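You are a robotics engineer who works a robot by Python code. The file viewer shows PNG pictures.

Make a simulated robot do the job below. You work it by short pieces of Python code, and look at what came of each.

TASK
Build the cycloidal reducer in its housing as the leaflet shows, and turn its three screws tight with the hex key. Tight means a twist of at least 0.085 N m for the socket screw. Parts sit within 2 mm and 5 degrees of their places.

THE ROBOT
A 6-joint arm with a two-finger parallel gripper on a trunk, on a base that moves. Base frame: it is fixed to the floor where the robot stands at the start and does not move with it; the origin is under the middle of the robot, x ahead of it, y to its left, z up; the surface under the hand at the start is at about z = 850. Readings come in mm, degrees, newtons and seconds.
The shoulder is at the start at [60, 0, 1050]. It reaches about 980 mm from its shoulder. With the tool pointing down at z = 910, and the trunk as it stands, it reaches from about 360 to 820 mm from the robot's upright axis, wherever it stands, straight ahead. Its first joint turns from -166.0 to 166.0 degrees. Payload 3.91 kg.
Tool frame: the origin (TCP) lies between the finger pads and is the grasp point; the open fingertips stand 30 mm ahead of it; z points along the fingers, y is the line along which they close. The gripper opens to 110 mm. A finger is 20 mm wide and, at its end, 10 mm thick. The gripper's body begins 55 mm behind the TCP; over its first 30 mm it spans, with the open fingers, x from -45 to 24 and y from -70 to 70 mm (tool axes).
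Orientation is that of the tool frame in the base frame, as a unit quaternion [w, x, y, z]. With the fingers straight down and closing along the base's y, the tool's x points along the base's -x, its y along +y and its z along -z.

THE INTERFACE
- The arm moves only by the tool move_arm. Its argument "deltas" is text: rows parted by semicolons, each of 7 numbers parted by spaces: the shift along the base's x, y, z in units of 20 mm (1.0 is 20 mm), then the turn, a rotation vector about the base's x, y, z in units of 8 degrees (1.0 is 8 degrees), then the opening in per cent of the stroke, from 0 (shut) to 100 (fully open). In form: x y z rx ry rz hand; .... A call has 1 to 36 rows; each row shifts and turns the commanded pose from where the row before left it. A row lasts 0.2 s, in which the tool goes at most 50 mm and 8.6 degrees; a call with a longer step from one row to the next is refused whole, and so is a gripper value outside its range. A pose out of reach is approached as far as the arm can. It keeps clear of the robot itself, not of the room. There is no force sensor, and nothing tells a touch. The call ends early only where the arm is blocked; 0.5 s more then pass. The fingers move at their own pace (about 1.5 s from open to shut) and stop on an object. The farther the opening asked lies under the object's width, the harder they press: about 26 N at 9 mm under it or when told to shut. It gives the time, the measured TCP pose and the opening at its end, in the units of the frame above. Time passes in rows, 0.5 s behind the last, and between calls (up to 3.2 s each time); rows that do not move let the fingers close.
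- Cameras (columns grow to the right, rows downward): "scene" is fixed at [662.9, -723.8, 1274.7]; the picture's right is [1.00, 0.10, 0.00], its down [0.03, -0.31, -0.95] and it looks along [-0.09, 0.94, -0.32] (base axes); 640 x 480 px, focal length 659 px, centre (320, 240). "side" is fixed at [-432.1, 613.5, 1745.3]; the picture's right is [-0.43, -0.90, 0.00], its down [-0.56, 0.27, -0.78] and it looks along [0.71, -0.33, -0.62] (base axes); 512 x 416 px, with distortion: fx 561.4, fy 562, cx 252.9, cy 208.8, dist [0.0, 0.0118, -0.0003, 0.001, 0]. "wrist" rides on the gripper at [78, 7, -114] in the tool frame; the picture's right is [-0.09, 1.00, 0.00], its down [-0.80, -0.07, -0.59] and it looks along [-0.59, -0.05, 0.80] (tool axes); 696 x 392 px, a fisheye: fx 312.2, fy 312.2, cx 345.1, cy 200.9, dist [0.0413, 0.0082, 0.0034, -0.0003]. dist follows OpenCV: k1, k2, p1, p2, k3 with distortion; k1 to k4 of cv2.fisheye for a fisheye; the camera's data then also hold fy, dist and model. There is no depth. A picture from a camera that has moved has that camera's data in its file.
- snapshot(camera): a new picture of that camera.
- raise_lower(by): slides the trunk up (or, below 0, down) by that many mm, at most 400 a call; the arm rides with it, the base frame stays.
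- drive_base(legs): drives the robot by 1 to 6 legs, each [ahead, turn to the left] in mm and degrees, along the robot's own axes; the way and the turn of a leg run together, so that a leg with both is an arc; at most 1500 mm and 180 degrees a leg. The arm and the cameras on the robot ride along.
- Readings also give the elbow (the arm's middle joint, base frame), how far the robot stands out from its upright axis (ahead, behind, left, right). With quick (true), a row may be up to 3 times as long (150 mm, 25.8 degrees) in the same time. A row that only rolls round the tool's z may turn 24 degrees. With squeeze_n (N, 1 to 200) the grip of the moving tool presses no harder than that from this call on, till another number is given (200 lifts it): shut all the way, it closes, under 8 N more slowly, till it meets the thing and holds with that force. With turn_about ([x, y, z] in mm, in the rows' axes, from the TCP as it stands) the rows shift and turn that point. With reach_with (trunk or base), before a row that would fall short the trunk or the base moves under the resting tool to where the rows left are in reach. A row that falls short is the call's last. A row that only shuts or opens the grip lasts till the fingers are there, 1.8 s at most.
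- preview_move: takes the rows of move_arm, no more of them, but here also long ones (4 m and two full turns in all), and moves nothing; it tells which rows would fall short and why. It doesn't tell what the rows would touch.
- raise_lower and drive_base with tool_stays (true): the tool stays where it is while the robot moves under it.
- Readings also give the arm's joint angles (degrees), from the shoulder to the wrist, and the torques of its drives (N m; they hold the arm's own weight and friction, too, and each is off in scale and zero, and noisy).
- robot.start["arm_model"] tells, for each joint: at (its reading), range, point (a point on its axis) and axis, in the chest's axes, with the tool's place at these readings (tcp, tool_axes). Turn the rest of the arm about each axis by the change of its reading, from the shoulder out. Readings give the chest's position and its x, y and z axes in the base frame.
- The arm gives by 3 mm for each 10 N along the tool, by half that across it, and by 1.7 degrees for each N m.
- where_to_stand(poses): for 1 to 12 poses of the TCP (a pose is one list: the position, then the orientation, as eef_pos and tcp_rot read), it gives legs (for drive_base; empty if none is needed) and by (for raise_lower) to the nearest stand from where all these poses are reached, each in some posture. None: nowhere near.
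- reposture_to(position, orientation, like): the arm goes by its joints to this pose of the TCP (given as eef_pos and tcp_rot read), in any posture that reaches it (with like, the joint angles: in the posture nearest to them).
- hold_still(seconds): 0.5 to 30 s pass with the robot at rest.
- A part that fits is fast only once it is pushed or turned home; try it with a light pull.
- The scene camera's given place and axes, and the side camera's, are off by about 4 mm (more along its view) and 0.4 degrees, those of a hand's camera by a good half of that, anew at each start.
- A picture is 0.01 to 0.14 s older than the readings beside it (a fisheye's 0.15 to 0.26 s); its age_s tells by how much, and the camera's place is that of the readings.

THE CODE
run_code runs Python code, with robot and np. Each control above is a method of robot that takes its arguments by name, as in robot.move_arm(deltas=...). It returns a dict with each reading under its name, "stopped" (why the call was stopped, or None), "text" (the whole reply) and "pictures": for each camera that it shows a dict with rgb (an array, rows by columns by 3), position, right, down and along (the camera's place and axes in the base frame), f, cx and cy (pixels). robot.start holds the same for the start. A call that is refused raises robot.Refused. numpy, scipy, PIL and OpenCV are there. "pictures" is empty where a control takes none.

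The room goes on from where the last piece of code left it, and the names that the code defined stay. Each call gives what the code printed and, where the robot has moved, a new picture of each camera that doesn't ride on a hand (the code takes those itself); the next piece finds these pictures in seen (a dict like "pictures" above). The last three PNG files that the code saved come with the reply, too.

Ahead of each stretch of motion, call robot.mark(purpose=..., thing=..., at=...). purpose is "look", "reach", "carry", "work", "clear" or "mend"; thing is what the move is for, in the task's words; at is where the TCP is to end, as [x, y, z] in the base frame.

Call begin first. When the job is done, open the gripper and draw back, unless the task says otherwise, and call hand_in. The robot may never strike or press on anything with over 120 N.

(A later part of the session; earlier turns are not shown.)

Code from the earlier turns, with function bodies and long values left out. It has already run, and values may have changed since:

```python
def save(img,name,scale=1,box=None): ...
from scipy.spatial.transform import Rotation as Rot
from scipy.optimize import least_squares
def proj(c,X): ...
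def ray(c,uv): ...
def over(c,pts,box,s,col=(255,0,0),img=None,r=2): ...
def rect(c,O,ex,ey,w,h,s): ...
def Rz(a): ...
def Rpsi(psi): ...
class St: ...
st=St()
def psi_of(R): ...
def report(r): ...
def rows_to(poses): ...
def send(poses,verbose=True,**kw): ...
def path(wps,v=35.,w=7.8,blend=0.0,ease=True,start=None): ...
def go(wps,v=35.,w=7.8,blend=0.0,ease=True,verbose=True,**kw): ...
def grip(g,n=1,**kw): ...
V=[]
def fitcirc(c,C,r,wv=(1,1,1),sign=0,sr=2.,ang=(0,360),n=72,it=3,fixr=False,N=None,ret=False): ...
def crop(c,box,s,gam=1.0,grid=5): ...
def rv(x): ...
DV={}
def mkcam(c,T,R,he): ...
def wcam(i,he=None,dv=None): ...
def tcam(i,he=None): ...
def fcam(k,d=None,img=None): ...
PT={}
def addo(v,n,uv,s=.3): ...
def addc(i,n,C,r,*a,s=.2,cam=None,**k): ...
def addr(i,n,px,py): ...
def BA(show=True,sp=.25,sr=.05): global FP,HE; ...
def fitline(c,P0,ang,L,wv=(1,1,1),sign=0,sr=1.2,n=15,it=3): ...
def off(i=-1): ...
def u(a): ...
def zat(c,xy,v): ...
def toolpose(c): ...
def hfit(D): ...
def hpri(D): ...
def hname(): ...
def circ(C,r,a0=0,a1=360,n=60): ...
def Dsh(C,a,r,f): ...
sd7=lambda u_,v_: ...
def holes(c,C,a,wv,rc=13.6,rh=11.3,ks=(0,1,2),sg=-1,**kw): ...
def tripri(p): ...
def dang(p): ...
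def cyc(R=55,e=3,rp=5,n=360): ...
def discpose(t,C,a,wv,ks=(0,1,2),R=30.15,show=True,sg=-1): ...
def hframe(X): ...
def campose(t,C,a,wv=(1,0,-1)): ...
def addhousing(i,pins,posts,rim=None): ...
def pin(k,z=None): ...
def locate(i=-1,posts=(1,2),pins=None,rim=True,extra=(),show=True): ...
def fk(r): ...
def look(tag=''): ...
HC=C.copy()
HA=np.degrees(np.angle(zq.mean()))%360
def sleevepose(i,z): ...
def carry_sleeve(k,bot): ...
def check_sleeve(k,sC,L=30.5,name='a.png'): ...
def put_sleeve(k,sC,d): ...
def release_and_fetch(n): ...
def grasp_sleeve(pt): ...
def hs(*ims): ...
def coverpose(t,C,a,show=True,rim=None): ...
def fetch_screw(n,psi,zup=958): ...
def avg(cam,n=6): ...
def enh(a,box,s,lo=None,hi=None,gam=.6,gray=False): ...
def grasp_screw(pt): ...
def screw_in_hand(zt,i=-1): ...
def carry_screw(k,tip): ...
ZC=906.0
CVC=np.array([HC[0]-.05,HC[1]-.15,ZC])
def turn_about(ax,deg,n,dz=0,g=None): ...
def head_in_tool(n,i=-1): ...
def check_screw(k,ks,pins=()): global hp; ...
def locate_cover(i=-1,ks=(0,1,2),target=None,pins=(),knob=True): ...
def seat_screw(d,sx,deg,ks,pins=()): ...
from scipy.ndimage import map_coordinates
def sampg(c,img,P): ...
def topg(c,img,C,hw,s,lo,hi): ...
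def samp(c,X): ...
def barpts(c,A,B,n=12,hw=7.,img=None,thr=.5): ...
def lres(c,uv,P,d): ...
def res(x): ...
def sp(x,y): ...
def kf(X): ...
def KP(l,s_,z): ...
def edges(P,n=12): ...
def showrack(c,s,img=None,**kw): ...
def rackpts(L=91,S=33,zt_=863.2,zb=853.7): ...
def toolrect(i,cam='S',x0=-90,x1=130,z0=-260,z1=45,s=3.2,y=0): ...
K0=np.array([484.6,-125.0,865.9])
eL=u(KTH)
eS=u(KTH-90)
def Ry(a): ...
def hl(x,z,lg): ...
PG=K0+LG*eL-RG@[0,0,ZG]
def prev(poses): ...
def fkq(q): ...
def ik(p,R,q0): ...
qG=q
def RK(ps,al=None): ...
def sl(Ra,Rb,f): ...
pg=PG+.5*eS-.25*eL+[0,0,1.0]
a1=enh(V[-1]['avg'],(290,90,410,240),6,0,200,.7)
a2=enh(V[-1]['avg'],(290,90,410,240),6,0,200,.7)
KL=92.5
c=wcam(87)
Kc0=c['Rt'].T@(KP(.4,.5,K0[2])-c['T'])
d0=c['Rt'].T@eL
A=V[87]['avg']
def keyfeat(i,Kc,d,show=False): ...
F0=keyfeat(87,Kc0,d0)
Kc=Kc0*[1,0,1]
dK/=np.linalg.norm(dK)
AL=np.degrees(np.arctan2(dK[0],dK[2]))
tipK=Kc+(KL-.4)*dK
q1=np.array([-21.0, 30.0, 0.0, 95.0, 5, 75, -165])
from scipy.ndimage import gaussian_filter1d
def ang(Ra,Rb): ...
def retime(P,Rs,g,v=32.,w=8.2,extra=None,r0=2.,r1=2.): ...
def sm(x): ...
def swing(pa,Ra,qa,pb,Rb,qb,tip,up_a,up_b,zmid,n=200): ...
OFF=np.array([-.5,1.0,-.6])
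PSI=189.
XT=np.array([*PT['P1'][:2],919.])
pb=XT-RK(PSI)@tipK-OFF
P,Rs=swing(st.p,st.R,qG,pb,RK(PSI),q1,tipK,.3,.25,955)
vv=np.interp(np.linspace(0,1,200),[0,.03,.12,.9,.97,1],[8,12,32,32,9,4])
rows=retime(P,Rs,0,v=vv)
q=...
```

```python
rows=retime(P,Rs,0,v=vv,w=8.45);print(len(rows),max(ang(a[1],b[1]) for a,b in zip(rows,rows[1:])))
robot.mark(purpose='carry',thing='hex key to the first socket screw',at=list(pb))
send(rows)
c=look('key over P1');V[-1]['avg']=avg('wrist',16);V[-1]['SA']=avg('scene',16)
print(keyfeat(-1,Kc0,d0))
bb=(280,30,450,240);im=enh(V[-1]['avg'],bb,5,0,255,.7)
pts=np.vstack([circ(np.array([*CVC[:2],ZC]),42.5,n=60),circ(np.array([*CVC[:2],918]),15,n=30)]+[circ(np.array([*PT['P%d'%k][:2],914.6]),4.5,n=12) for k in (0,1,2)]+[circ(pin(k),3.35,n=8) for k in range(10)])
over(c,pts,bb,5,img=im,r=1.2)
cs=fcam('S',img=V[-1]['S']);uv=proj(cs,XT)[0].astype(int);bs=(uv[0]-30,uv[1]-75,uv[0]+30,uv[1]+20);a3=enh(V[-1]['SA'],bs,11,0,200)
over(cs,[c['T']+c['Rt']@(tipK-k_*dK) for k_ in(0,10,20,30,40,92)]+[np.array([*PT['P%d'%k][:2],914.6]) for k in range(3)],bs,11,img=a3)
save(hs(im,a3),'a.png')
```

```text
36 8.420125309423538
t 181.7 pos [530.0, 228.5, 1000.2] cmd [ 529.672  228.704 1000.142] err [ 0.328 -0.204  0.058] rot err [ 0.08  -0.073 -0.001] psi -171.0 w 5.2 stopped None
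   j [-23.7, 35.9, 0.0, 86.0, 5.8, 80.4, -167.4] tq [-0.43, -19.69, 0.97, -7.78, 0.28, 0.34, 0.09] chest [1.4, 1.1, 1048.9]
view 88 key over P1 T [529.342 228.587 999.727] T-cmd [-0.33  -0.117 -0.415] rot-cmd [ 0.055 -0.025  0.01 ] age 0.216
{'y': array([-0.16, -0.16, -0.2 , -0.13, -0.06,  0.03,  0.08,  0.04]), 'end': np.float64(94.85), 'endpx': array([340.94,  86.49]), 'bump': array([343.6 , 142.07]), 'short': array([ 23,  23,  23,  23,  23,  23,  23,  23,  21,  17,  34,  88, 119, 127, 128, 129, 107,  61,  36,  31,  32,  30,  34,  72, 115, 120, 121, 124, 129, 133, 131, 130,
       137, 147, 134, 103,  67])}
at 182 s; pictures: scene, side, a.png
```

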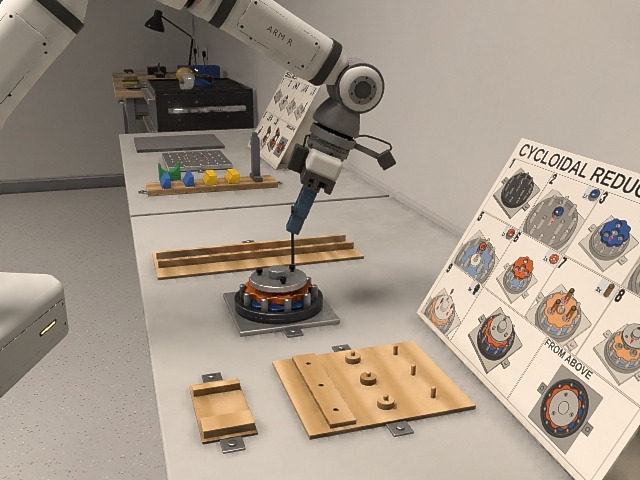

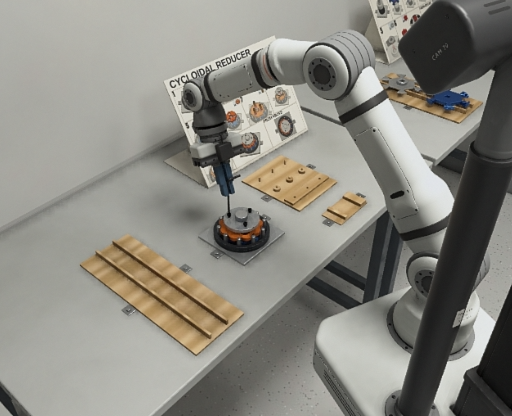

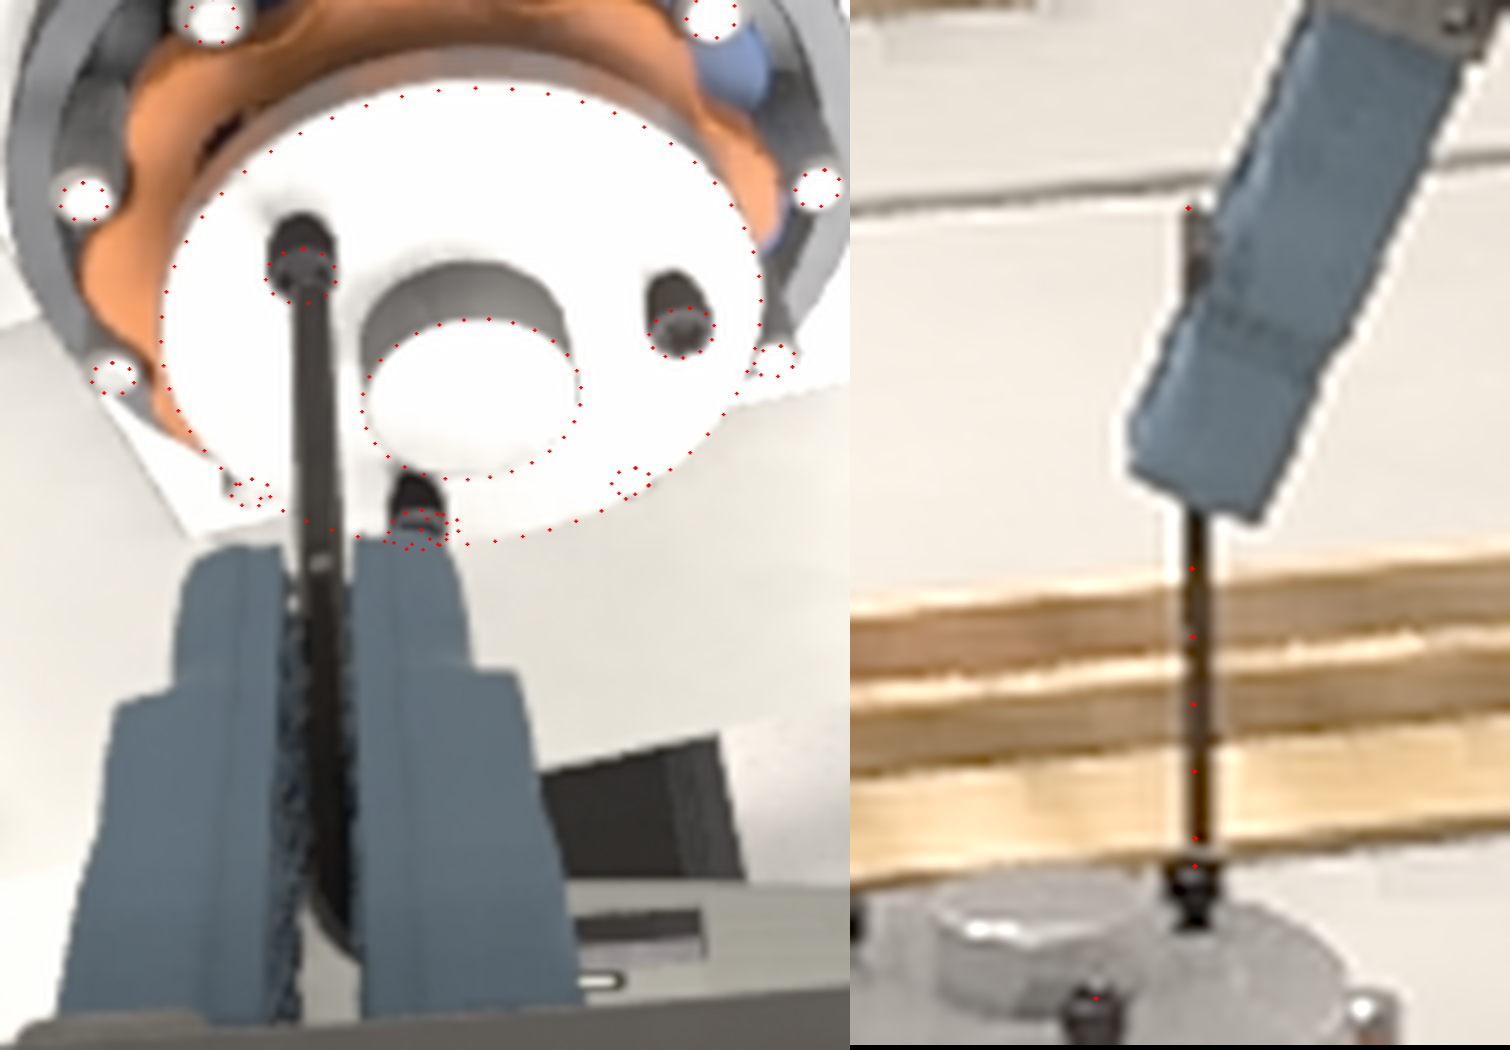

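```python
def loc2(i=-1,show=True,skip=()):
    """hand's place from the pins' tops and the cover's edge, for a slanted tool too"""
    i=i%len(V)
    for it in range(3):
        c=wcam(i);c['rgb']=V[i].get('avg',V[i]['rgb']);ob=[];txt='';az=np.degrees(np.arctan2(*(c['position'][:2]-HC[:2])[::-1]))
        for k in range(10):
            uv=proj(c,pin(k))[0]
            if k in skip or uv[1]<7 or abs((HA+36*k-az+180)%360-180)>112: continue
            C2,r2,e=fitcirc(c,pin(k),3.35,(1,1,1),1,sr=1.2 if it==0 else .8)
            if e>.33 or abs(r2-3.35)>.4: continue
            ob.append((pin(k),proj(c,C2)[0],.25*max(1,e/.15)));txt+='pin%d %s; '%(k,np.round((C2-pin(k))[:2],2))
        def res(d):
            cc=wcam(i,None,d);return np.concatenate([((proj(cc,X)[0]-uv)/s) for X,uv,s in ob]+[d/np.array([.7,.7,.4,.08,.08,.1])])
        s=least_squares(res,DV.get(i,np.zeros(6)),loss='soft_l1',f_scale=2);DV[i]=s.x
    c=wcam(i)
    if show: print(txt,'\nlocated',i,'dv',s.x,'off',c['T']-V[i]['cp'],'cost %.1f'%s.cost,'tip',c['T']+c['Rt']@tipK)
    return c
c=loc2();print(PT['P1'])
def scene_dx(i,k,zh,cam='S',key='SA'):
    """key and screw head across the fixed camera's view, against the model"""
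    c=wcam(i);cs=fcam(cam,img=V[i][cam]);A=V[i][key];tp=c['T']+c['Rt']@tipK;d=c['Rt']@dK
    uv,w=barpts(cs,tp-8*d,tp-44*d,n=13,hw=8,img=A);e=lres(cs,uv,tp,d)
    H=np.array([*PT['P%d'%k][:2],zh]);nn=np.cross(H-cs['position'],[0,0,1]);nn/=np.linalg.norm(nn);o=[]
    ds=np.linspace(-11,11,221)
    for dz in(-2,-3,-4,-5):
        g=sampg(cs,A,H+[0,0,dz]+ds[:,None]*nn);lo=g[85:136].mean();ee=[]
        for sg in(-1,1):
            seg=g[110::sg];th=(lo+seg[70:90].mean())/2;j=np.argmax(seg[25:]>th)+25;ee.append(sg*(j-1+(th-seg[j-1])/(seg[j]-seg[j-1]))*.1)
        o.append([np.mean(ee),ee[1]-ee[0]])
    print('right dir',np.round(nn,2),'key - model',np.round(e,2),'mean %.2f'%np.median(e),'model tip - axis %.2f'%((tp-H)@nn),'head - axis',np.round(o,2).T)
scene_dx(-1,1,914.6)
V[-1]['DA']=avg('side',16);scene_dx(-1,1,914.6,'D','DA')
save(hs(enh(V[-1]['avg'],(320,62,362,112),18,10,130),enh(V[-1]['avg'],(370,190,440,240),12,0,200,.7)),'a.png')
```

```text
pin0 [-0.17  0.14]; pin1 [-0.01  0.08]; pin2 [ 0.   -0.09]; pin3 [ 0.02 -0.09]; pin4 [ 0.07 -0.03]; pin5 [ 0.37 -0.04];  
located 88 dv [0.253 0.454 0.53  0.026 0.01  0.105] off [-0.077  0.337  0.115] cost 3.4 tip [518.424 227.359 919.709]
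[517.976 227.931 898.976]
right dir [ 0.99  0.15 -0.  ] key - model [0.43 0.44 0.83 0.27 0.3  0.31 0.43 0.6  0.28 0.29 0.29 0.33 0.36] mean 0.33 model tip - axis 0.36 head - axis [[-0.26 -0.23 -0.2  -0.16]
 [ 8.98  8.93  9.22  9.07]]
right dir [-0.38 -0.93  0.  ] key - model [-0.23 -0.15 -0.16 -0.24 -0.23 -0.44 -0.37 -0.31 -0.35 -0.4  -0.36 -0.33 -0.33] mean -0.33 model tip - axis 0.36 head - axis [[0.19 0.21 0.25 0.33]
 [9.38 9.27 9.07 8.75]]
at 182 s; pictures: a.png
```

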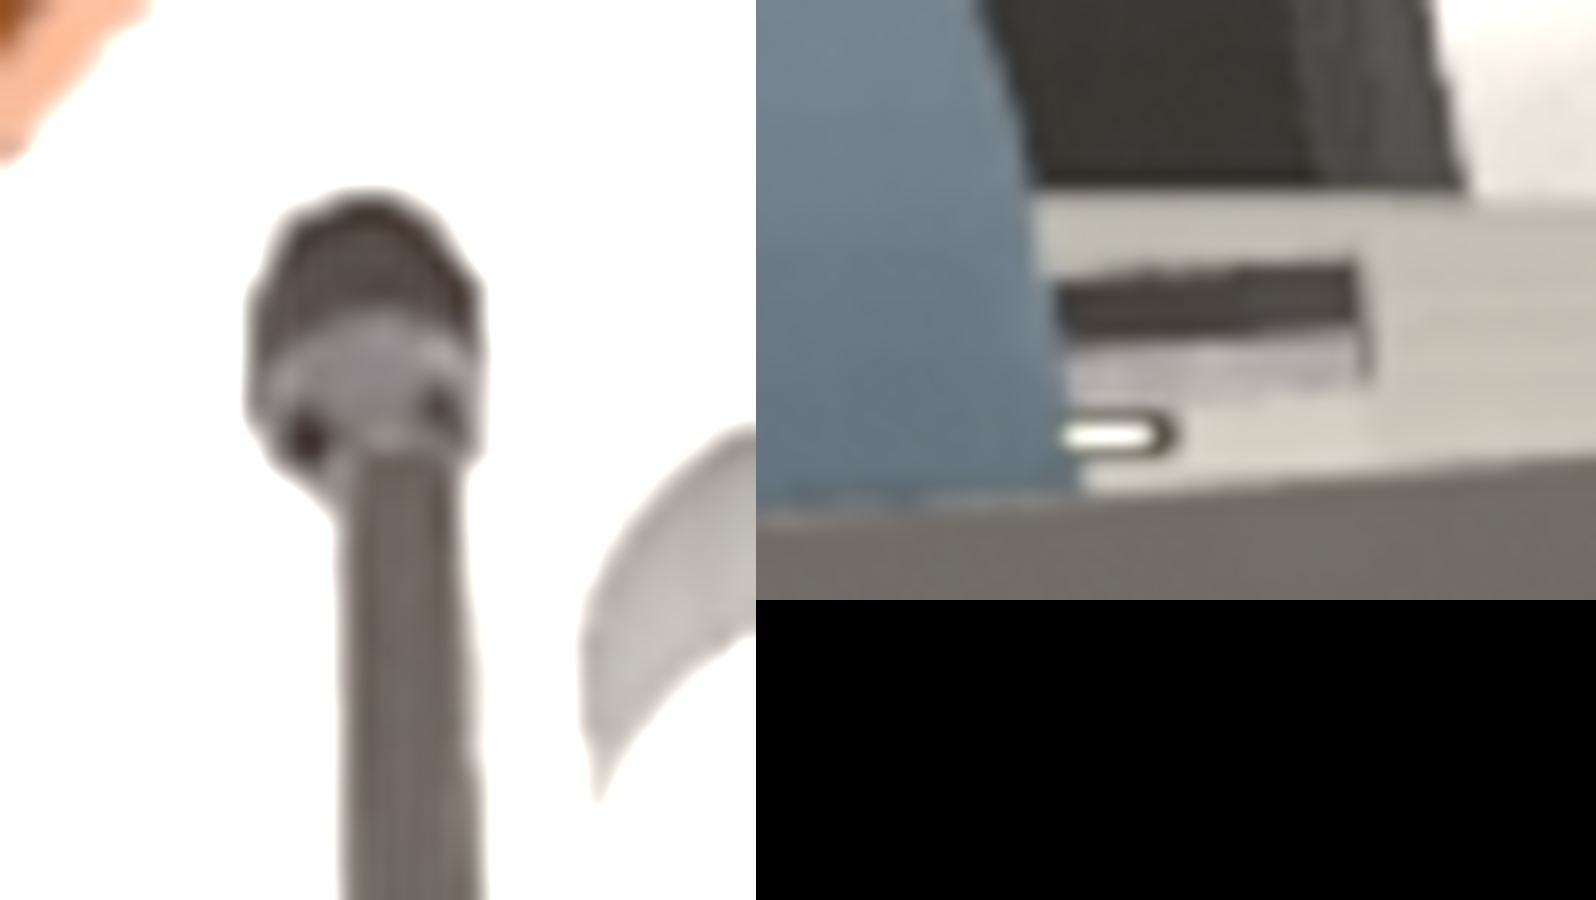

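```python
nK=np.array([dK[2],0,-dK[0]]);tipK=tipK+.35*nK;Kc=Kc+.35*nK
def tq(): return np.array(st.last['joint torques'])
def keylook(tag,k=None,n=10,zh=914.6):
    look(tag);V[-1]['avg']=avg('wrist',n);c=loc2(show=False);tp=c['T']+c['Rt']@tipK;f=keyfeat(-1,Kc0,d0);V[-1]['f']=f
    ct=st.p+st.R@tipK
    print('tip',np.round(tp,2),'tip-cmd',np.round(tp-ct,2),'dv',np.round(DV[len(V)-1][:3],2),'' if k is None else 'tip-axis %s'%np.round((tp-PT['P%d'%k])[:2],2),'| y',np.round(np.median(f['y']),2),'bump',np.round(f['bump']-F0['bump'],2),'w',st.last['gripper_width'])
    return c
def keypic(i=-1): 
    A=V[i]['avg'];return np.vstack([enh(A,(316,60,366,112),9,10,150),enh(A,(380,196,430,238),9,0,200,.7)])
robot.mark(purpose='work',thing='put the hex key into the first socket screw',at=list(st.p+[-.8,.6,-8]))
p=st.p+[-.7,.55,0]
go([(p+[0,0,-3],None,0,2.5),(p+[0,0,-7.7],None,0,1.6)])
c=keylook('key in P1',1);V[-1]['SA']=avg('scene',12);scene_dx(-1,1,914.6)
save(hs(keypic(88),keypic()),'a.png')
```

```text
t 183.2 pos [529.0, 229.1, 993.4] cmd [528.972 229.254 992.442] err [ 0.028 -0.154  0.958] rot err [-0.023 -0.194  0.023] psi -171.0 w 5.2 stopped None
   j [-23.8, 36.2, 0.0, 86.6, 5.8, 79.3, -167.4] tq [-0.34, -19.29, 0.8, -6.74, 0.23, 0.37, 0.03] chest [1.3, 1.0, 1049.0]
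view 89 key in P1 T [528.222 229.147 992.903] T-cmd [-0.75  -0.107  0.46 ] rot-cmd [ 0.04  -0.147 -0.002] age 0.217
tip [518.23 228.22 912.74] tip-cmd [0.11 0.69 0.84] dv [0.67 0.71 0.4 ] tip-axis [0.25 0.29] | y -0.05 bump [ 0.14 -0.03] w 5.2
right dir [ 0.99  0.15 -0.  ] key - model [-0.21 -0.26 -0.22 -0.22 -0.04 -0.22 -0.33 -0.33 -0.18 -0.13 -0.39 -0.69 -0.66] mean -0.22 model tip - axis 0.30 head - axis [[-0.25 -0.22 -0.19 -0.14]
 [ 8.98  8.93  9.22  9.05]]
at 183 s; pictures: scene, side, a.png
```

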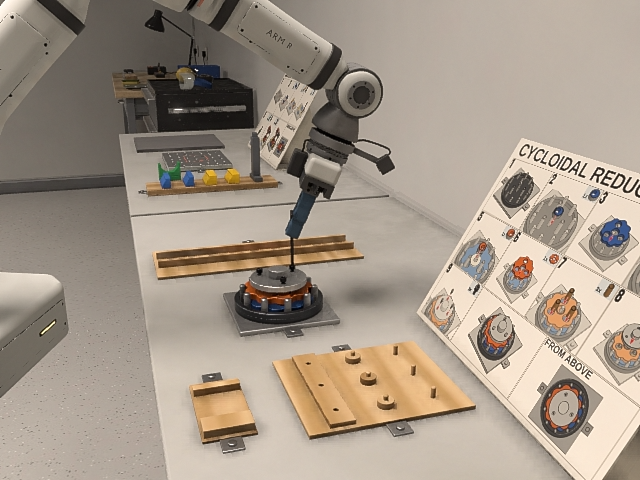

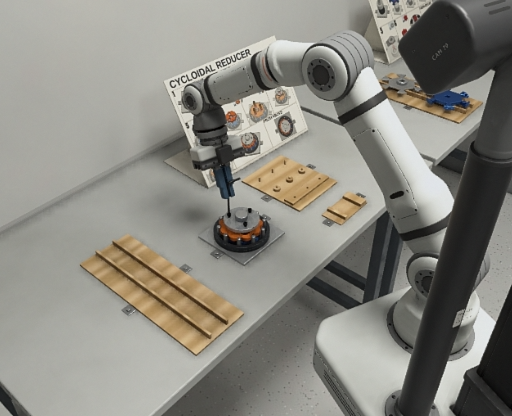

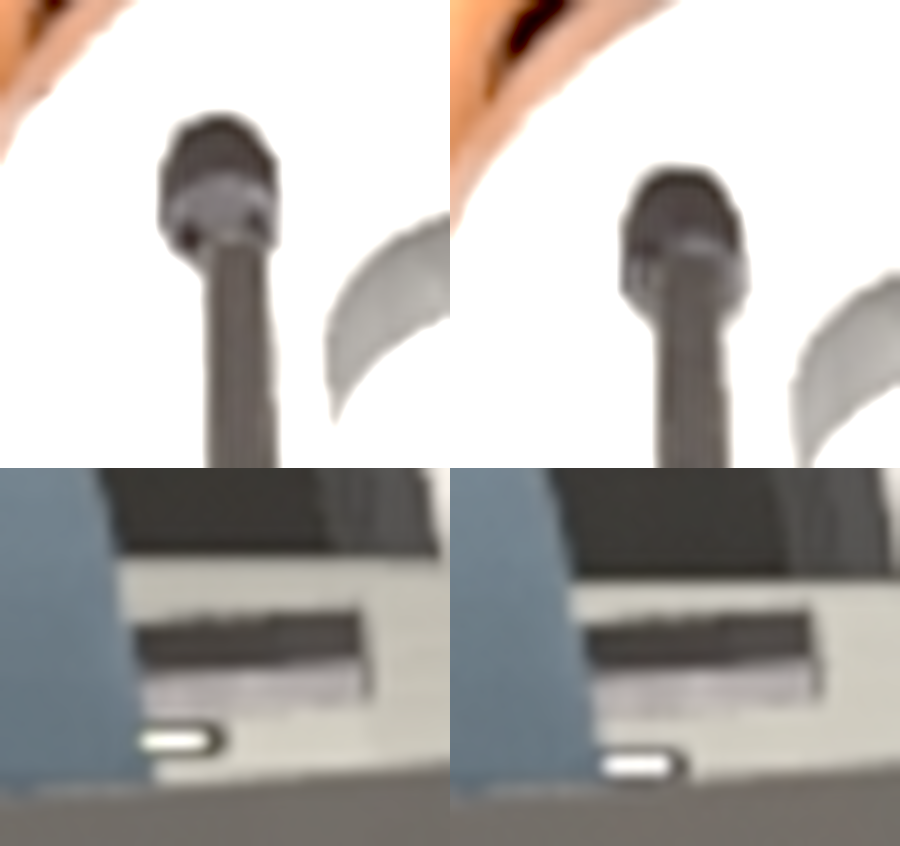

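```python
class KS: pass
ks=KS();ks.psi=PSI;ks.T=st.p+st.R@tipK
def orbit(ps1,T1=None,w=8.2,jmax=9.,zf=None,r0=1.5,r1=1.5,ps0=None,T0=None):
    """turn about the upright key; slower where the wrist's joints run fast"""
    ps0=ks.psi if ps0 is None else ps0;T0=ks.T if T0 is None else T0;T1=T0 if T1 is None else np.array(T1,float)
    n=max(int(abs(ps1-ps0)/3),6)+1;P=[];Rs=[];Q=[];q=np.array([-21.0, 26.0, 0.0, 105.0, 0, 55, 21-ps0])
    for f in np.linspace(0,1,n):
        R=RK(ps0+(ps1-ps0)*f);T=T0+(T1-T0)*f
        if zf is not None: T[2]=zf(f)
        P.append(T-R@tipK);Rs.append(R);q=ik(P[-1],R,q);Q.append(q)
    ex=np.abs(np.diff(Q,axis=0)).max(1)/jmax
    return retime(P,Rs,0,v=4.,w=w,extra=ex,r0=r0,r1=r1)
def run(rows,ps1,**kw):
    r=send(rows,**kw);ks.psi=ps1;ks.T=st.p+st.R@tipK;return r
robot.mark(purpose='work',thing='turn the first socket screw with the hex key',at=list(st.p))
z0=ks.T[2]
rows=orbit(129,ks.T+[-.1,-.2,-3],w=5.5,zf=lambda f:z0-3*min(1,f*5));print(len(rows))
run(rows,129)
c=keylook('P1 turned 60',1);save(hs(keypic(89),keypic()),'a.png')
```

```text
13
t 186.3 pos [525.1, 218.6, 993.0] cmd [524.935 218.798 989.442] err [ 0.165 -0.198  3.558] rot err [ 0.129 -0.035 -0.059] psi 129.0 w 5.2 stopped None
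   j [-16.8, 28.8, 0.0, 99.8, 24.2, 62.6, -125.6] tq [-0.66, -13.3, 0.81, -4.44, -0.04, 0.33, 0.11] chest [1.0, 0.8, 1048.9]
view 90 P1 turned 60 T [524.388 218.871 992.12 ] T-cmd [-0.548  0.073  2.678] rot-cmd [ 0.144 -0.04  -0.017] age 0.204
tip [518.3  228.32 911.77] tip-cmd [0.28 0.98 2.87] dv [0.75 0.69 0.18] tip-axis [0.33 0.39] | y -0.08 bump [0.14 0.05] w 5.2
at 186 s; pictures: scene, side, a.png
```

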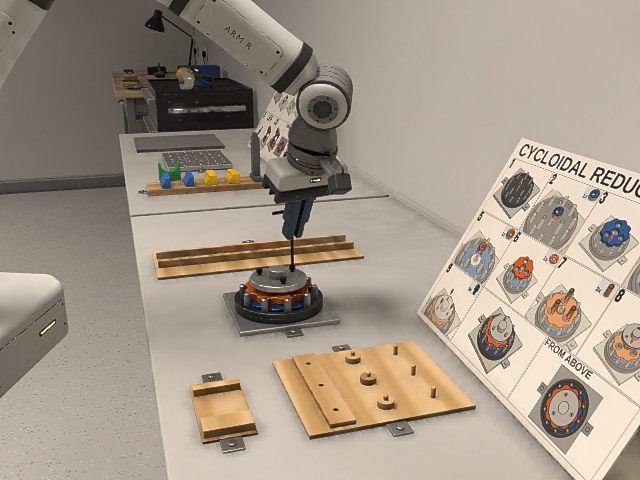

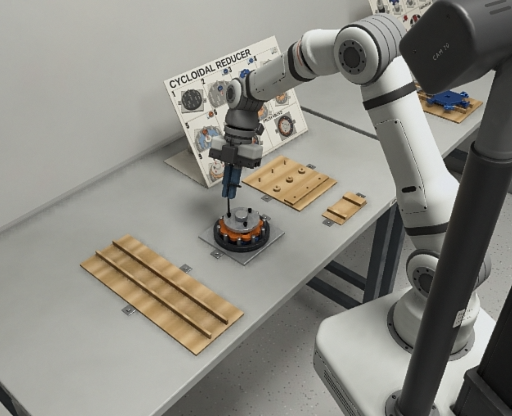

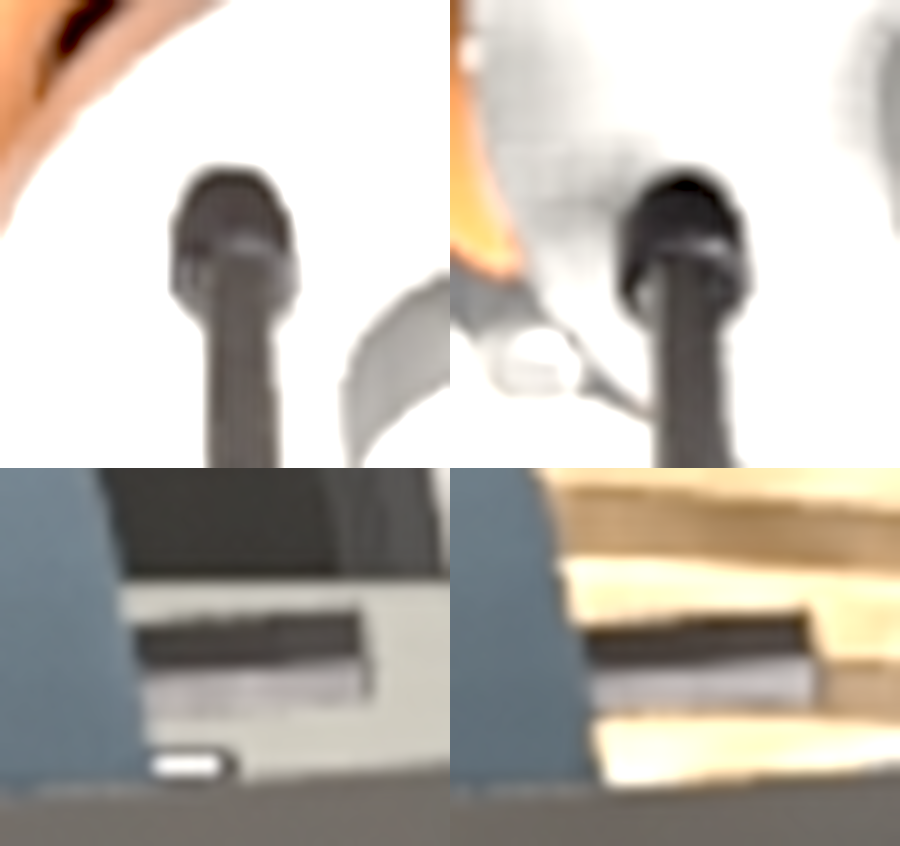

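```python
V[-1]['SA']=avg('scene',16)
def headprof(i,k,cam='S',key='SA'):
    cs=fcam(cam,img=V[i][cam]);A=V[i][key];H=np.array([*PT['P%d'%k][:2],0]);nn=np.cross(H-cs['position'],[0,0,1]);nn/=np.linalg.norm(nn)
    zs=np.arange(900,922,.1);o=0
    for s_ in(-3.9,-3.5,3.1,3.5): o=o+sampg(cs,A,H+s_*nn+zs[:,None]*np.array([0,0,1.]))/4
    return zs,o
def headz(i,k):
    zs,o=headprof(i,k);j=np.argmin(gaussian_filter1d(o,8)[50:160])+50;lo=o[j];e=[]
    for sg in(-1,1):
        seg=o[j::sg];th=(lo+seg[:65].max())/2;m=np.argmax(seg>th);e.append(zs[j]+sg*.1*(m-1+(th-seg[m-1])/(seg[m]-seg[m-1])))
    return np.round(e,2)
for i in(88,89,90): print(i,[headz(i,k) for k in range(3)])
def headw(i,k):
    """height of the head's lower near edge, from the wrist picture"""
    c=wcam(i);A=V[i]['avg'];H=np.array([*PT['P%d'%k][:2],0]);v=c['position']-H;a0=np.degrees(np.arctan2(v[1],v[0]));zs=np.arange(902,914,.05);o=[]
    for da in(-50,-40,40,50,0):
        g=sampg(c,A,H+4.7*u(a0+da)+zs[:,None]*np.array([0,0,1.]));th=(g[:40].mean()+g[-60:].min())/2;m=np.argmax(g<th);o.append(zs[m])
    return np.round(o,2)
for i in(88,89,90): print(i,headw(i,1))
def scpic(i,k,s=24):
    cs=fcam('S',img=V[i]['S']);uv=proj(cs,[*PT['P%d'%k][:2],911])[0].astype(int);return enh(V[i]['SA'],(uv[0]-8,uv[1]-10,uv[0]+9,uv[1]+9),s,0,200)
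save(hs(*[scpic(i,1) for i in(88,89,90)]),'a.png')
```

```text
88 [array([908.23, 915.37]), array([908.96, 916.59]), array([908.79, 917.04])]
89 [array([908.24, 915.36]), array([908.92, 917.  ]), array([908.79, 917.04])]
90 [array([908.22, 915.29]), array([908.48, 917.08]), array([908.79, 916.86])]
88 [909.   908.15 906.95 907.8  906.85]
Traceback (most recent call last):
  File "code110", line 19, in <module>
    for i in(88,89,90): print(i,headw(i,1))
                                ~~~~~^^^^^
  File "code110", line 17, in headw
    g=sampg(c,A,H+4.7*u(a0+da)+zs[:,None]*np.array([0,0,1.]));th=(g[:40].mean()+g[-60:].min())/2;m=np.argmax(g<th);o.append(zs[m])
  File "code92", line 2, in sampg
    P=np.asarray(P,float);sh=P.shape[:-1];uv=proj(c,P.reshape(-1,3))
                                             ~~~~^^^^^^^^^^^^^^^^^^^
  File "code3", line 21, in proj
    return np.stack([fx*x+c['cx'],fy*y+c['cy']],1)
                     ~~^~
TypeError: unsupported operand type(s) for *: 'dict' and 'float'
at 186 s; pictures: none, as the robot has not moved
```

```python
for i in(89,90): V[i]['kf']=V[i]['f'];V[i]['f']=V[88]['f']
def keylook(tag,k=None,n=10):
    look(tag);V[-1]['avg']=avg('wrist',n);V[-1]['SA']=avg('scene',12);c=loc2(show=False);tp=c['T']+c['Rt']@tipK;f=keyfeat(-1,Kc0,d0);V[-1]['kf']=f
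    ct=st.p+st.R@tipK
    print('tip',np.round(tp,2),'tip-cmd',np.round(tp-ct,2),'dv',np.round(DV[len(V)-1][:3],2),'' if k is None else 'tip-axis %s'%np.round((tp-PT['P%d'%k])[:2],2),'| y',np.round(np.median(f['y']),2),'bump',np.round(f['bump']-F0['bump'],2),'w',st.last['gripper_width'],'head',None if k is None else headz(-1,k))
    return c
for i in(89,90): print(i,headw(i,1))
rows=orbit(9,ks.T+[0,-.2,-.2]);print(len(rows))
run(rows,9)
c=keylook('P1 turned 180',1);print(headw(-1,1));save(hs(keypic(90),keypic(),scpic(90,1),scpic(-1,1)),'a.png')
```

```text
89 [909.5  908.3  907.05 907.65 907.1 ]
90 [909.6 908.9 907.1 907.4 906.9]
22
t 191.0 pos [508.0, 225.4, 991.2] cmd [507.172 225.417 989.242] err [ 0.828 -0.017  1.958] rot err [ 0.069 -0.389  0.023] psi 9.0 w 5.2 stopped None
   j [-30.1, 15.7, 0.0, 121.3, -21.9, 22.5, 39.9] tq [-0.6, -9.59, 0.77, -4.23, 0.32, 0.28, 0.07] chest [1.1, 1.1, 1049.0]
view 91 P1 turned 180 T [507.434 226.039 991.283] T-cmd [0.262 0.622 2.041] rot-cmd [ 0.036 -0.326  0.008] age 0.225
tip [518.74 227.81 910.8 ] tip-cmd [0.72 0.67 2.1 ] dv [0. 0. 0.] tip-axis [ 0.76 -0.12] | y -0.1 bump [0.06 0.13] w 5.2 head [907.67 915.58]
[908.9  908.   907.9  909.1  907.05]
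Traceback (most recent call last):
  File "code111", line 10, in <module>
    c=keylook('P1 turned 180',1);print(headw(-1,1));save(hs(keypic(90),keypic(),scpic(90,1),scpic(-1,1)),'a.png')
                                                                                ^^^^^
NameError: name 'scpic' is not defined
at 191 s; pictures: scene, side
```

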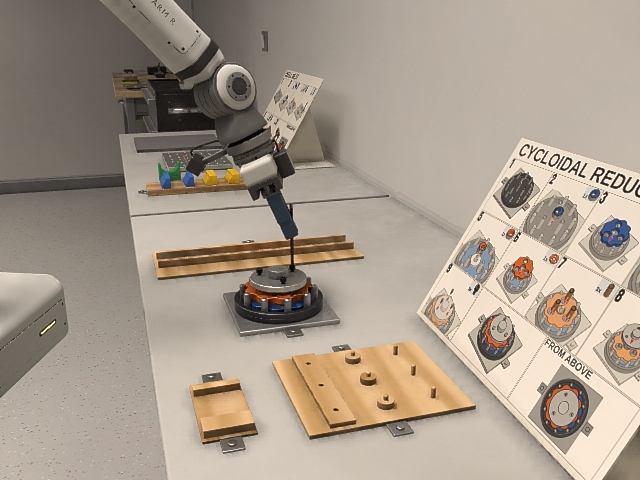

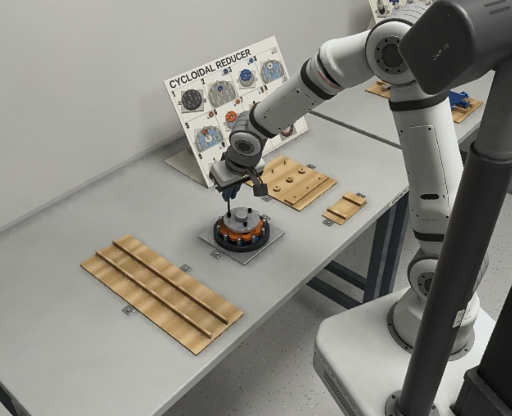

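```python
def scpic(i,k,s=24):
    cs=fcam('S',img=V[i]['S']);uv=proj(cs,[*PT['P%d'%k][:2],911])[0].astype(int);return enh(V[i]['SA'],(uv[0]-8,uv[1]-10,uv[0]+9,uv[1]+9),s,0,200)
save(hs(keypic(90),keypic(),scpic(90,1),scpic(-1,1)),'a.png');save(V[-1]['rgb'],'b.png',2);scene_dx(-1,1,913.3)
```

```text
right dir [ 0.99  0.15 -0.  ] key - model [-0.54 -0.54 -0.67 -0.62 -0.64 -0.42 -0.78 -0.75 -0.66 -0.78 -0.96 -1.08 -1.09] mean -0.67 model tip - axis 0.74 head - axis [[-0.28 -0.3  -0.34 -0.36]
 [ 9.02  9.47  9.56  8.71]]
at 191 s; pictures: a.png, b.png
```

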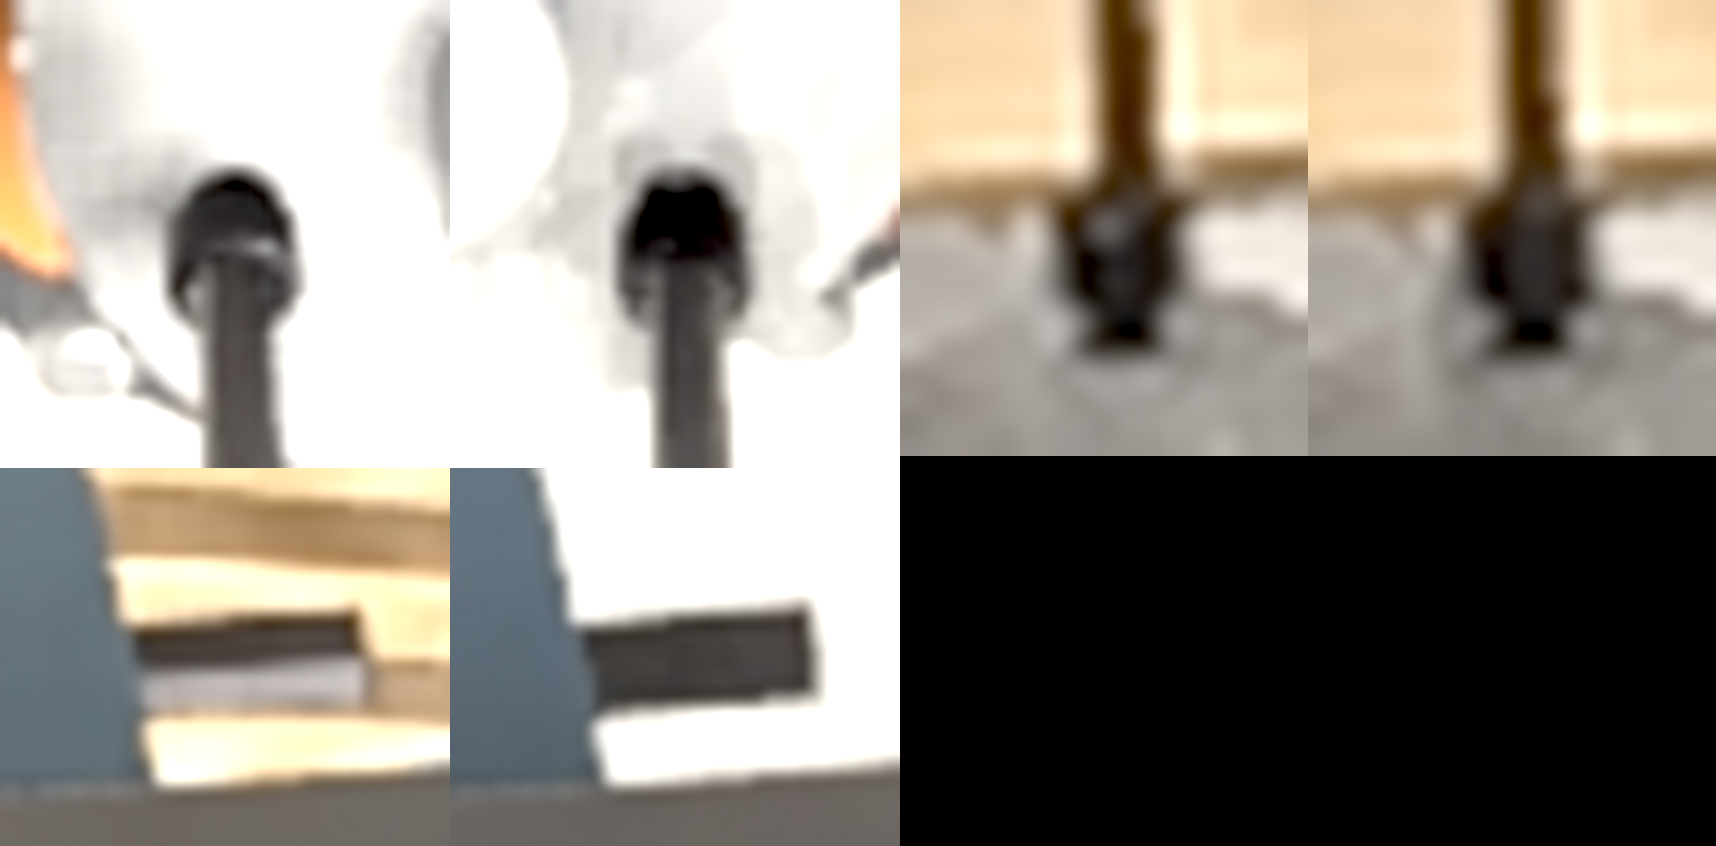

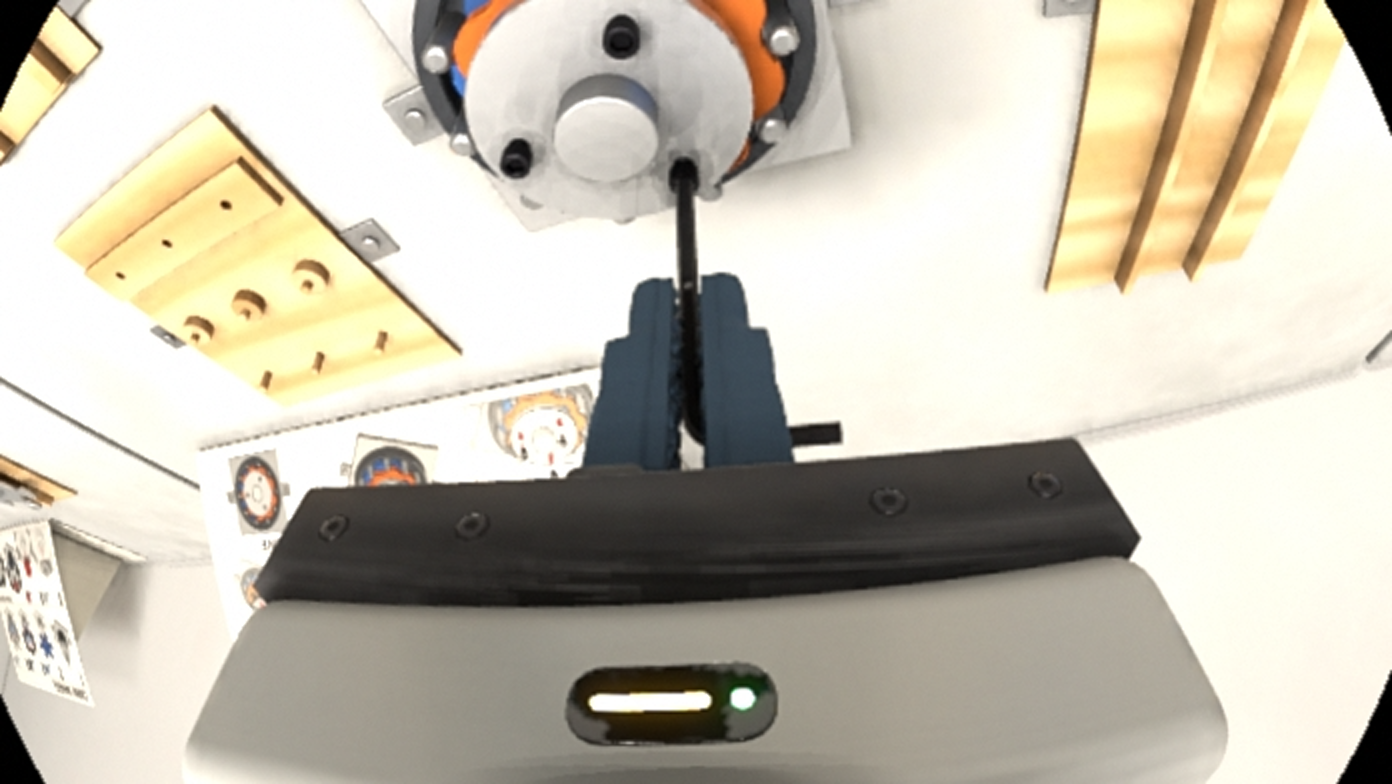

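```python
def shortv(i=-1):
    A=V[i]['avg'];col=A[200:232,408:417].mean(1);vs=np.arange(0,31,.05);g=np.stack([map_coordinates(col[:,k],[vs],order=3,mode='nearest') for k in range(3)],1)
    d=np.linalg.norm(np.gradient(g,axis=0),axis=1);best=max(((d[j]+d[j+m],j,m) for j in range(40,330) for m in range(190,225,2) if j+m<len(d)-100))
    row=A[int(200+vs[best[1]])+2:int(200+vs[best[1]])+5,410:428].mean((0,2));us=np.arange(0,17,.05);ge=np.abs(np.gradient(map_coordinates(row,[us],order=3,mode='nearest')))
    return np.round([200+vs[best[1]],200+vs[best[1]+best[2]],410+us[np.argmax(ge)]],2)
for i in range(88,92): print(i,shortv(i))
t=tcam(-1)
for rho in(0,5,10,15,20):
    s_=np.cos(np.radians(rho))*np.array([0,1.,0])+np.sin(np.radians(rho))*nK;print(rho,np.round(proj(t,[Kc+29*s_,Kc+33*s_]),2).tolist())
def holez(i,k):
    cs=fcam('S',img=V[i]['S']);A=V[i]['SA'];H=np.array([*PT['P%d'%k][:2],0]);zs=np.arange(898,910,.05);g=sampg(cs,A,H+zs[:,None]*np.array([0,0,1.]));th=(g[:80].mean()+g.min())/2;return round(zs[np.argmax(g<th)],2)
print([holez(91,k) for k in range(3)],[headz(91,k) for k in range(3)])
rows=orbit(-141,ks.T+[.3,.3,-1.0]);print(len(rows))
run(rows,-141)
c=keylook('P1 turned 330',1);print(shortv());save(hs(keypic(91),keypic(),scpic(91,1),scpic(-1,1)),'a.png')
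```

```text
88 [205.85 217.05 422.6 ]
89 [208.4  218.   419.75]
90 [211.8  223.   419.75]
91 [211.4  222.2  419.75]
0 [[411.2, 216.3], [419.79, 215.63]]
5 [[411.56, 213.72], [420.35, 212.69]]
10 [[411.43, 211.12], [420.37, 209.7]]
15 [[410.79, 208.51], [419.8, 206.69]]
20 [[409.63, 205.91], [418.64, 203.69]]
[np.float64(904.2), np.float64(904.25), np.float64(904.2)] [array([908.24, 915.46]), array([907.67, 915.58]), array([908.78, 917.11])]
21
t 195.6 pos [528.3, 235.0, 990.8] cmd [526.859 234.349 988.242] err [1.441 0.651 2.558] rot err [-0.114  0.088 -0.126] psi -141.1 w 5.2 stopped None
   j [-28.3, 36.8, 0.0, 85.8, -4.3, 80.1, 171.0] tq [-0.13, -15.07, 0.76, -4.12, 0.48, -0.22, 0.04] chest [0.9, 1.0, 1049.0]
view 92 P1 turned 330 T [527.188 234.688 990.974] T-cmd [0.329 0.339 2.732] rot-cmd [-0.106 -0.001 -0.063] age 0.213
tip [518.43 228.42 910.69] tip-cmd [0.1  0.98 2.99] dv [-0.3   0.93  0.24] tip-axis [0.45 0.49] | y 0.0 bump [0.26 0.44] w 5.2 head [907.74 914.97]
[202.  211.5 422.4]
at 196 s; pictures: scene, side, a.png
```

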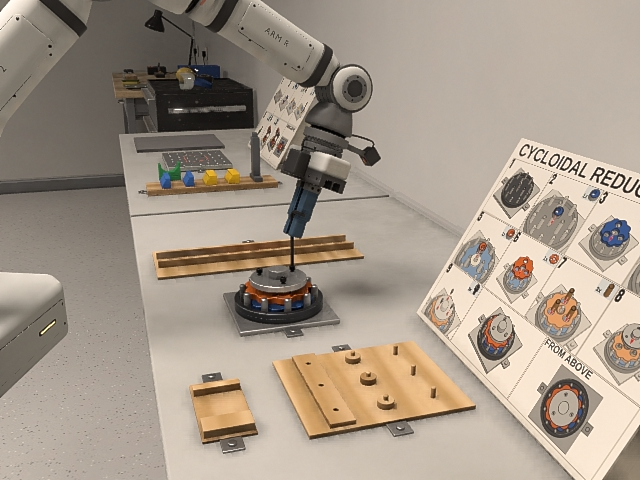

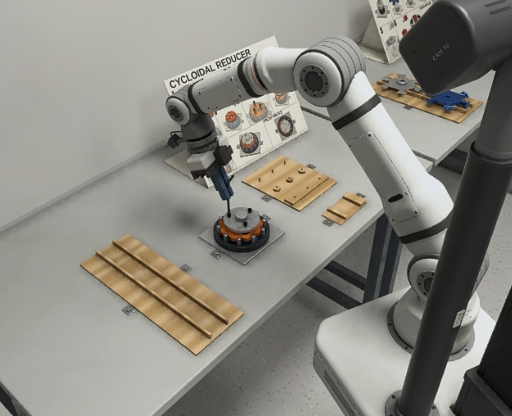

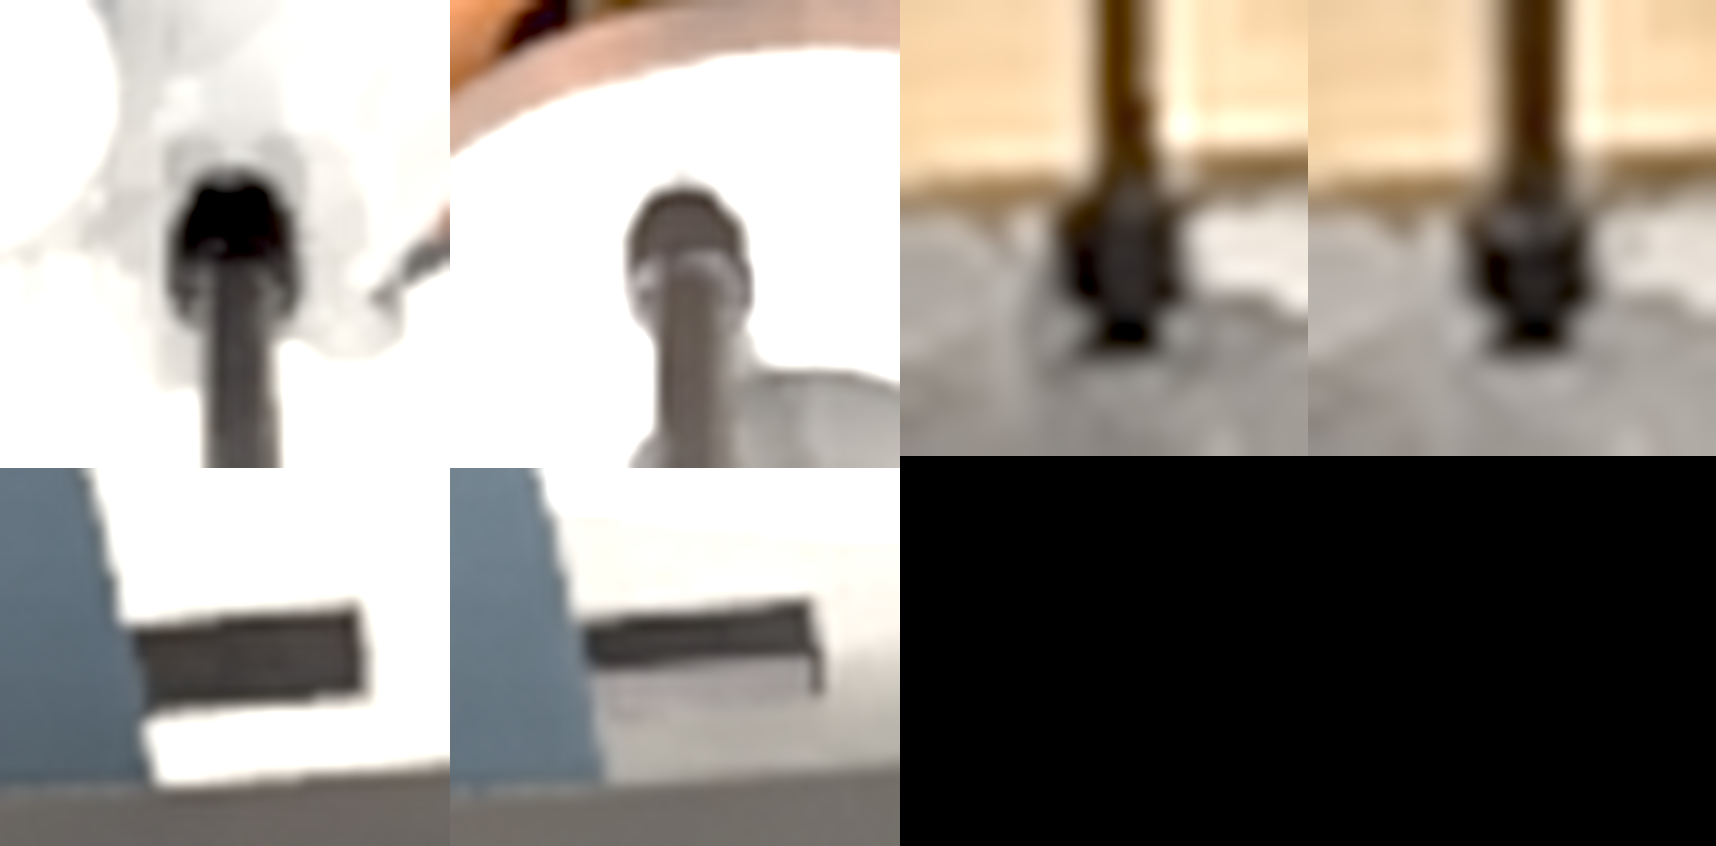

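```python
def keyx(i,k,cam,key):
    """where the key's line meets the head's height, across a fixed camera's view, from the screw's axis"""
    c=wcam(i);cs=fcam(cam,img=V[i][cam]);A=V[i][key];tp=c['T']+c['Rt']@tipK;d=c['Rt']@dK
    uv,w=barpts(cs,tp-8*d,tp-36*d,n=15,hw=8,img=A)
    H=np.array([*PT['P%d'%k][:2],914.]);nn=np.cross(H-cs['position'],[0,0,1]);nn/=np.linalg.norm(nn)
    if len(uv)<6: return nn[:2],None,None
    e=lres(cs,uv,tp,d);return nn[:2],np.median(e)+(tp-H)@nn,np.std(e)
V[-1]['DA']=avg('side',12)
print(keyx(89,1,'S','SA'),keyx(90,1,'S','SA'),keyx(91,1,'S','SA'),keyx(92,1,'S','SA'),keyx(92,1,'D','DA'),keyx(88,1,'S','SA'),keyx(88,1,'D','DA'),sep='\n')
def back(ps1,T1,zup,w=14.,jmax=20.):
    """out of the socket, round to ps1, and down to T1"""
    T0=ks.T.copy();T1=np.array(T1,float);ps0=ks.psi;P=[];Rs=[];Q=[];q=np.array([-21.0, 26.0, 0.0, 105.0, 0, 55, 21-ps0]);vs=[]
    z_out=917.
    for z in np.linspace(T0[2],z_out,8,endpoint=False): P.append(np.array([*T0[:2],z])-RK(ps0)@tipK);Rs.append(RK(ps0));vs.append(4.5)
    for f in np.linspace(0,1,110):
        R=RK(ps0+(ps1-ps0)*sm(f));T=T0+(T1-T0)*sm((f-.15)/.65);e=lambda x:1-(1-np.clip(x,0,1))**2
        T[2]=zup+(z_out-zup)*(1-e(f/.2))+(T1[2]-zup)*(1-e((1-f)/.25));P.append(T-R@tipK);Rs.append(R);vs.append(np.interp(f,[0,.1,.85,1],[4.5,10,10,3]))
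    for p,R in zip(P,Rs): q=ik(p,R,q);Q.append(q)
    ex=np.abs(np.diff(Q,axis=0)).max(1)/jmax
    return retime(P,Rs,0,v=np.array(vs),w=w,extra=ex,r0=1.5,r1=2.)
rows=back(162,[518.1,227.6,916.8],925);print(len(rows));print([(round(psi_of(R@Ry(AL))),round((p+R@tipK)[2],1)) for p,R,g in rows])
```

```text
(array([0.989, 0.15 ]), np.float64(0.07045361748453896), np.float64(0.106342266676736))
(array([0.989, 0.15 ]), np.float64(0.16808906912925317), np.float64(0.07461315876260009))
(array([0.989, 0.15 ]), np.float64(0.0758376313476572), np.float64(0.10670149000619514))
(array([0.989, 0.15 ]), np.float64(0.03874774777264106), np.float64(0.11045084751381472))
(array([-0.377, -0.926]), np.float64(-0.0741760892546891), np.float64(0.19116411703146516))
(array([0.989, 0.15 ]), np.float64(0.7306985813871507), np.float64(0.147061698334713))
(array([-0.377, -0.926]), np.float64(0.04668683654421965), np.float64(0.09510299679350541))
29
[(-141, np.float64(909.1)), (-141, np.float64(913.1)), (-141, np.float64(917.5)), (-133, np.float64(922.8)), (-120, np.float64(924.7)), (-106, np.float64(925.0)), (-93, np.float64(925.0)), (-79, np.float64(925.0)), (-65, np.float64(925.0)), (-52, np.float64(925.0)), (-38, np.float64(925.0)), (-25, np.float64(925.0)), (-11, np.float64(925.0)), (2, np.float64(925.0)), (12, np.float64(925.0)), (21, np.float64(925.0)), (30, np.float64(925.0)), (39, np.float64(925.0)), (49, np.float64(925.0)), (62, np.float64(925.0)), (75, np.float64(925.0)), (89, np.float64(925.0)), (102, np.float64(925.0)), (116, np.float64(925.0)), (130, np.float64(924.7)), (143, np.float64(923.7)), (157, np.float64(921.2)), (162, np.float64(917.7)), (162, np.float64(916.8))]
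at 196 s; pictures: none, as the robot has not moved
```

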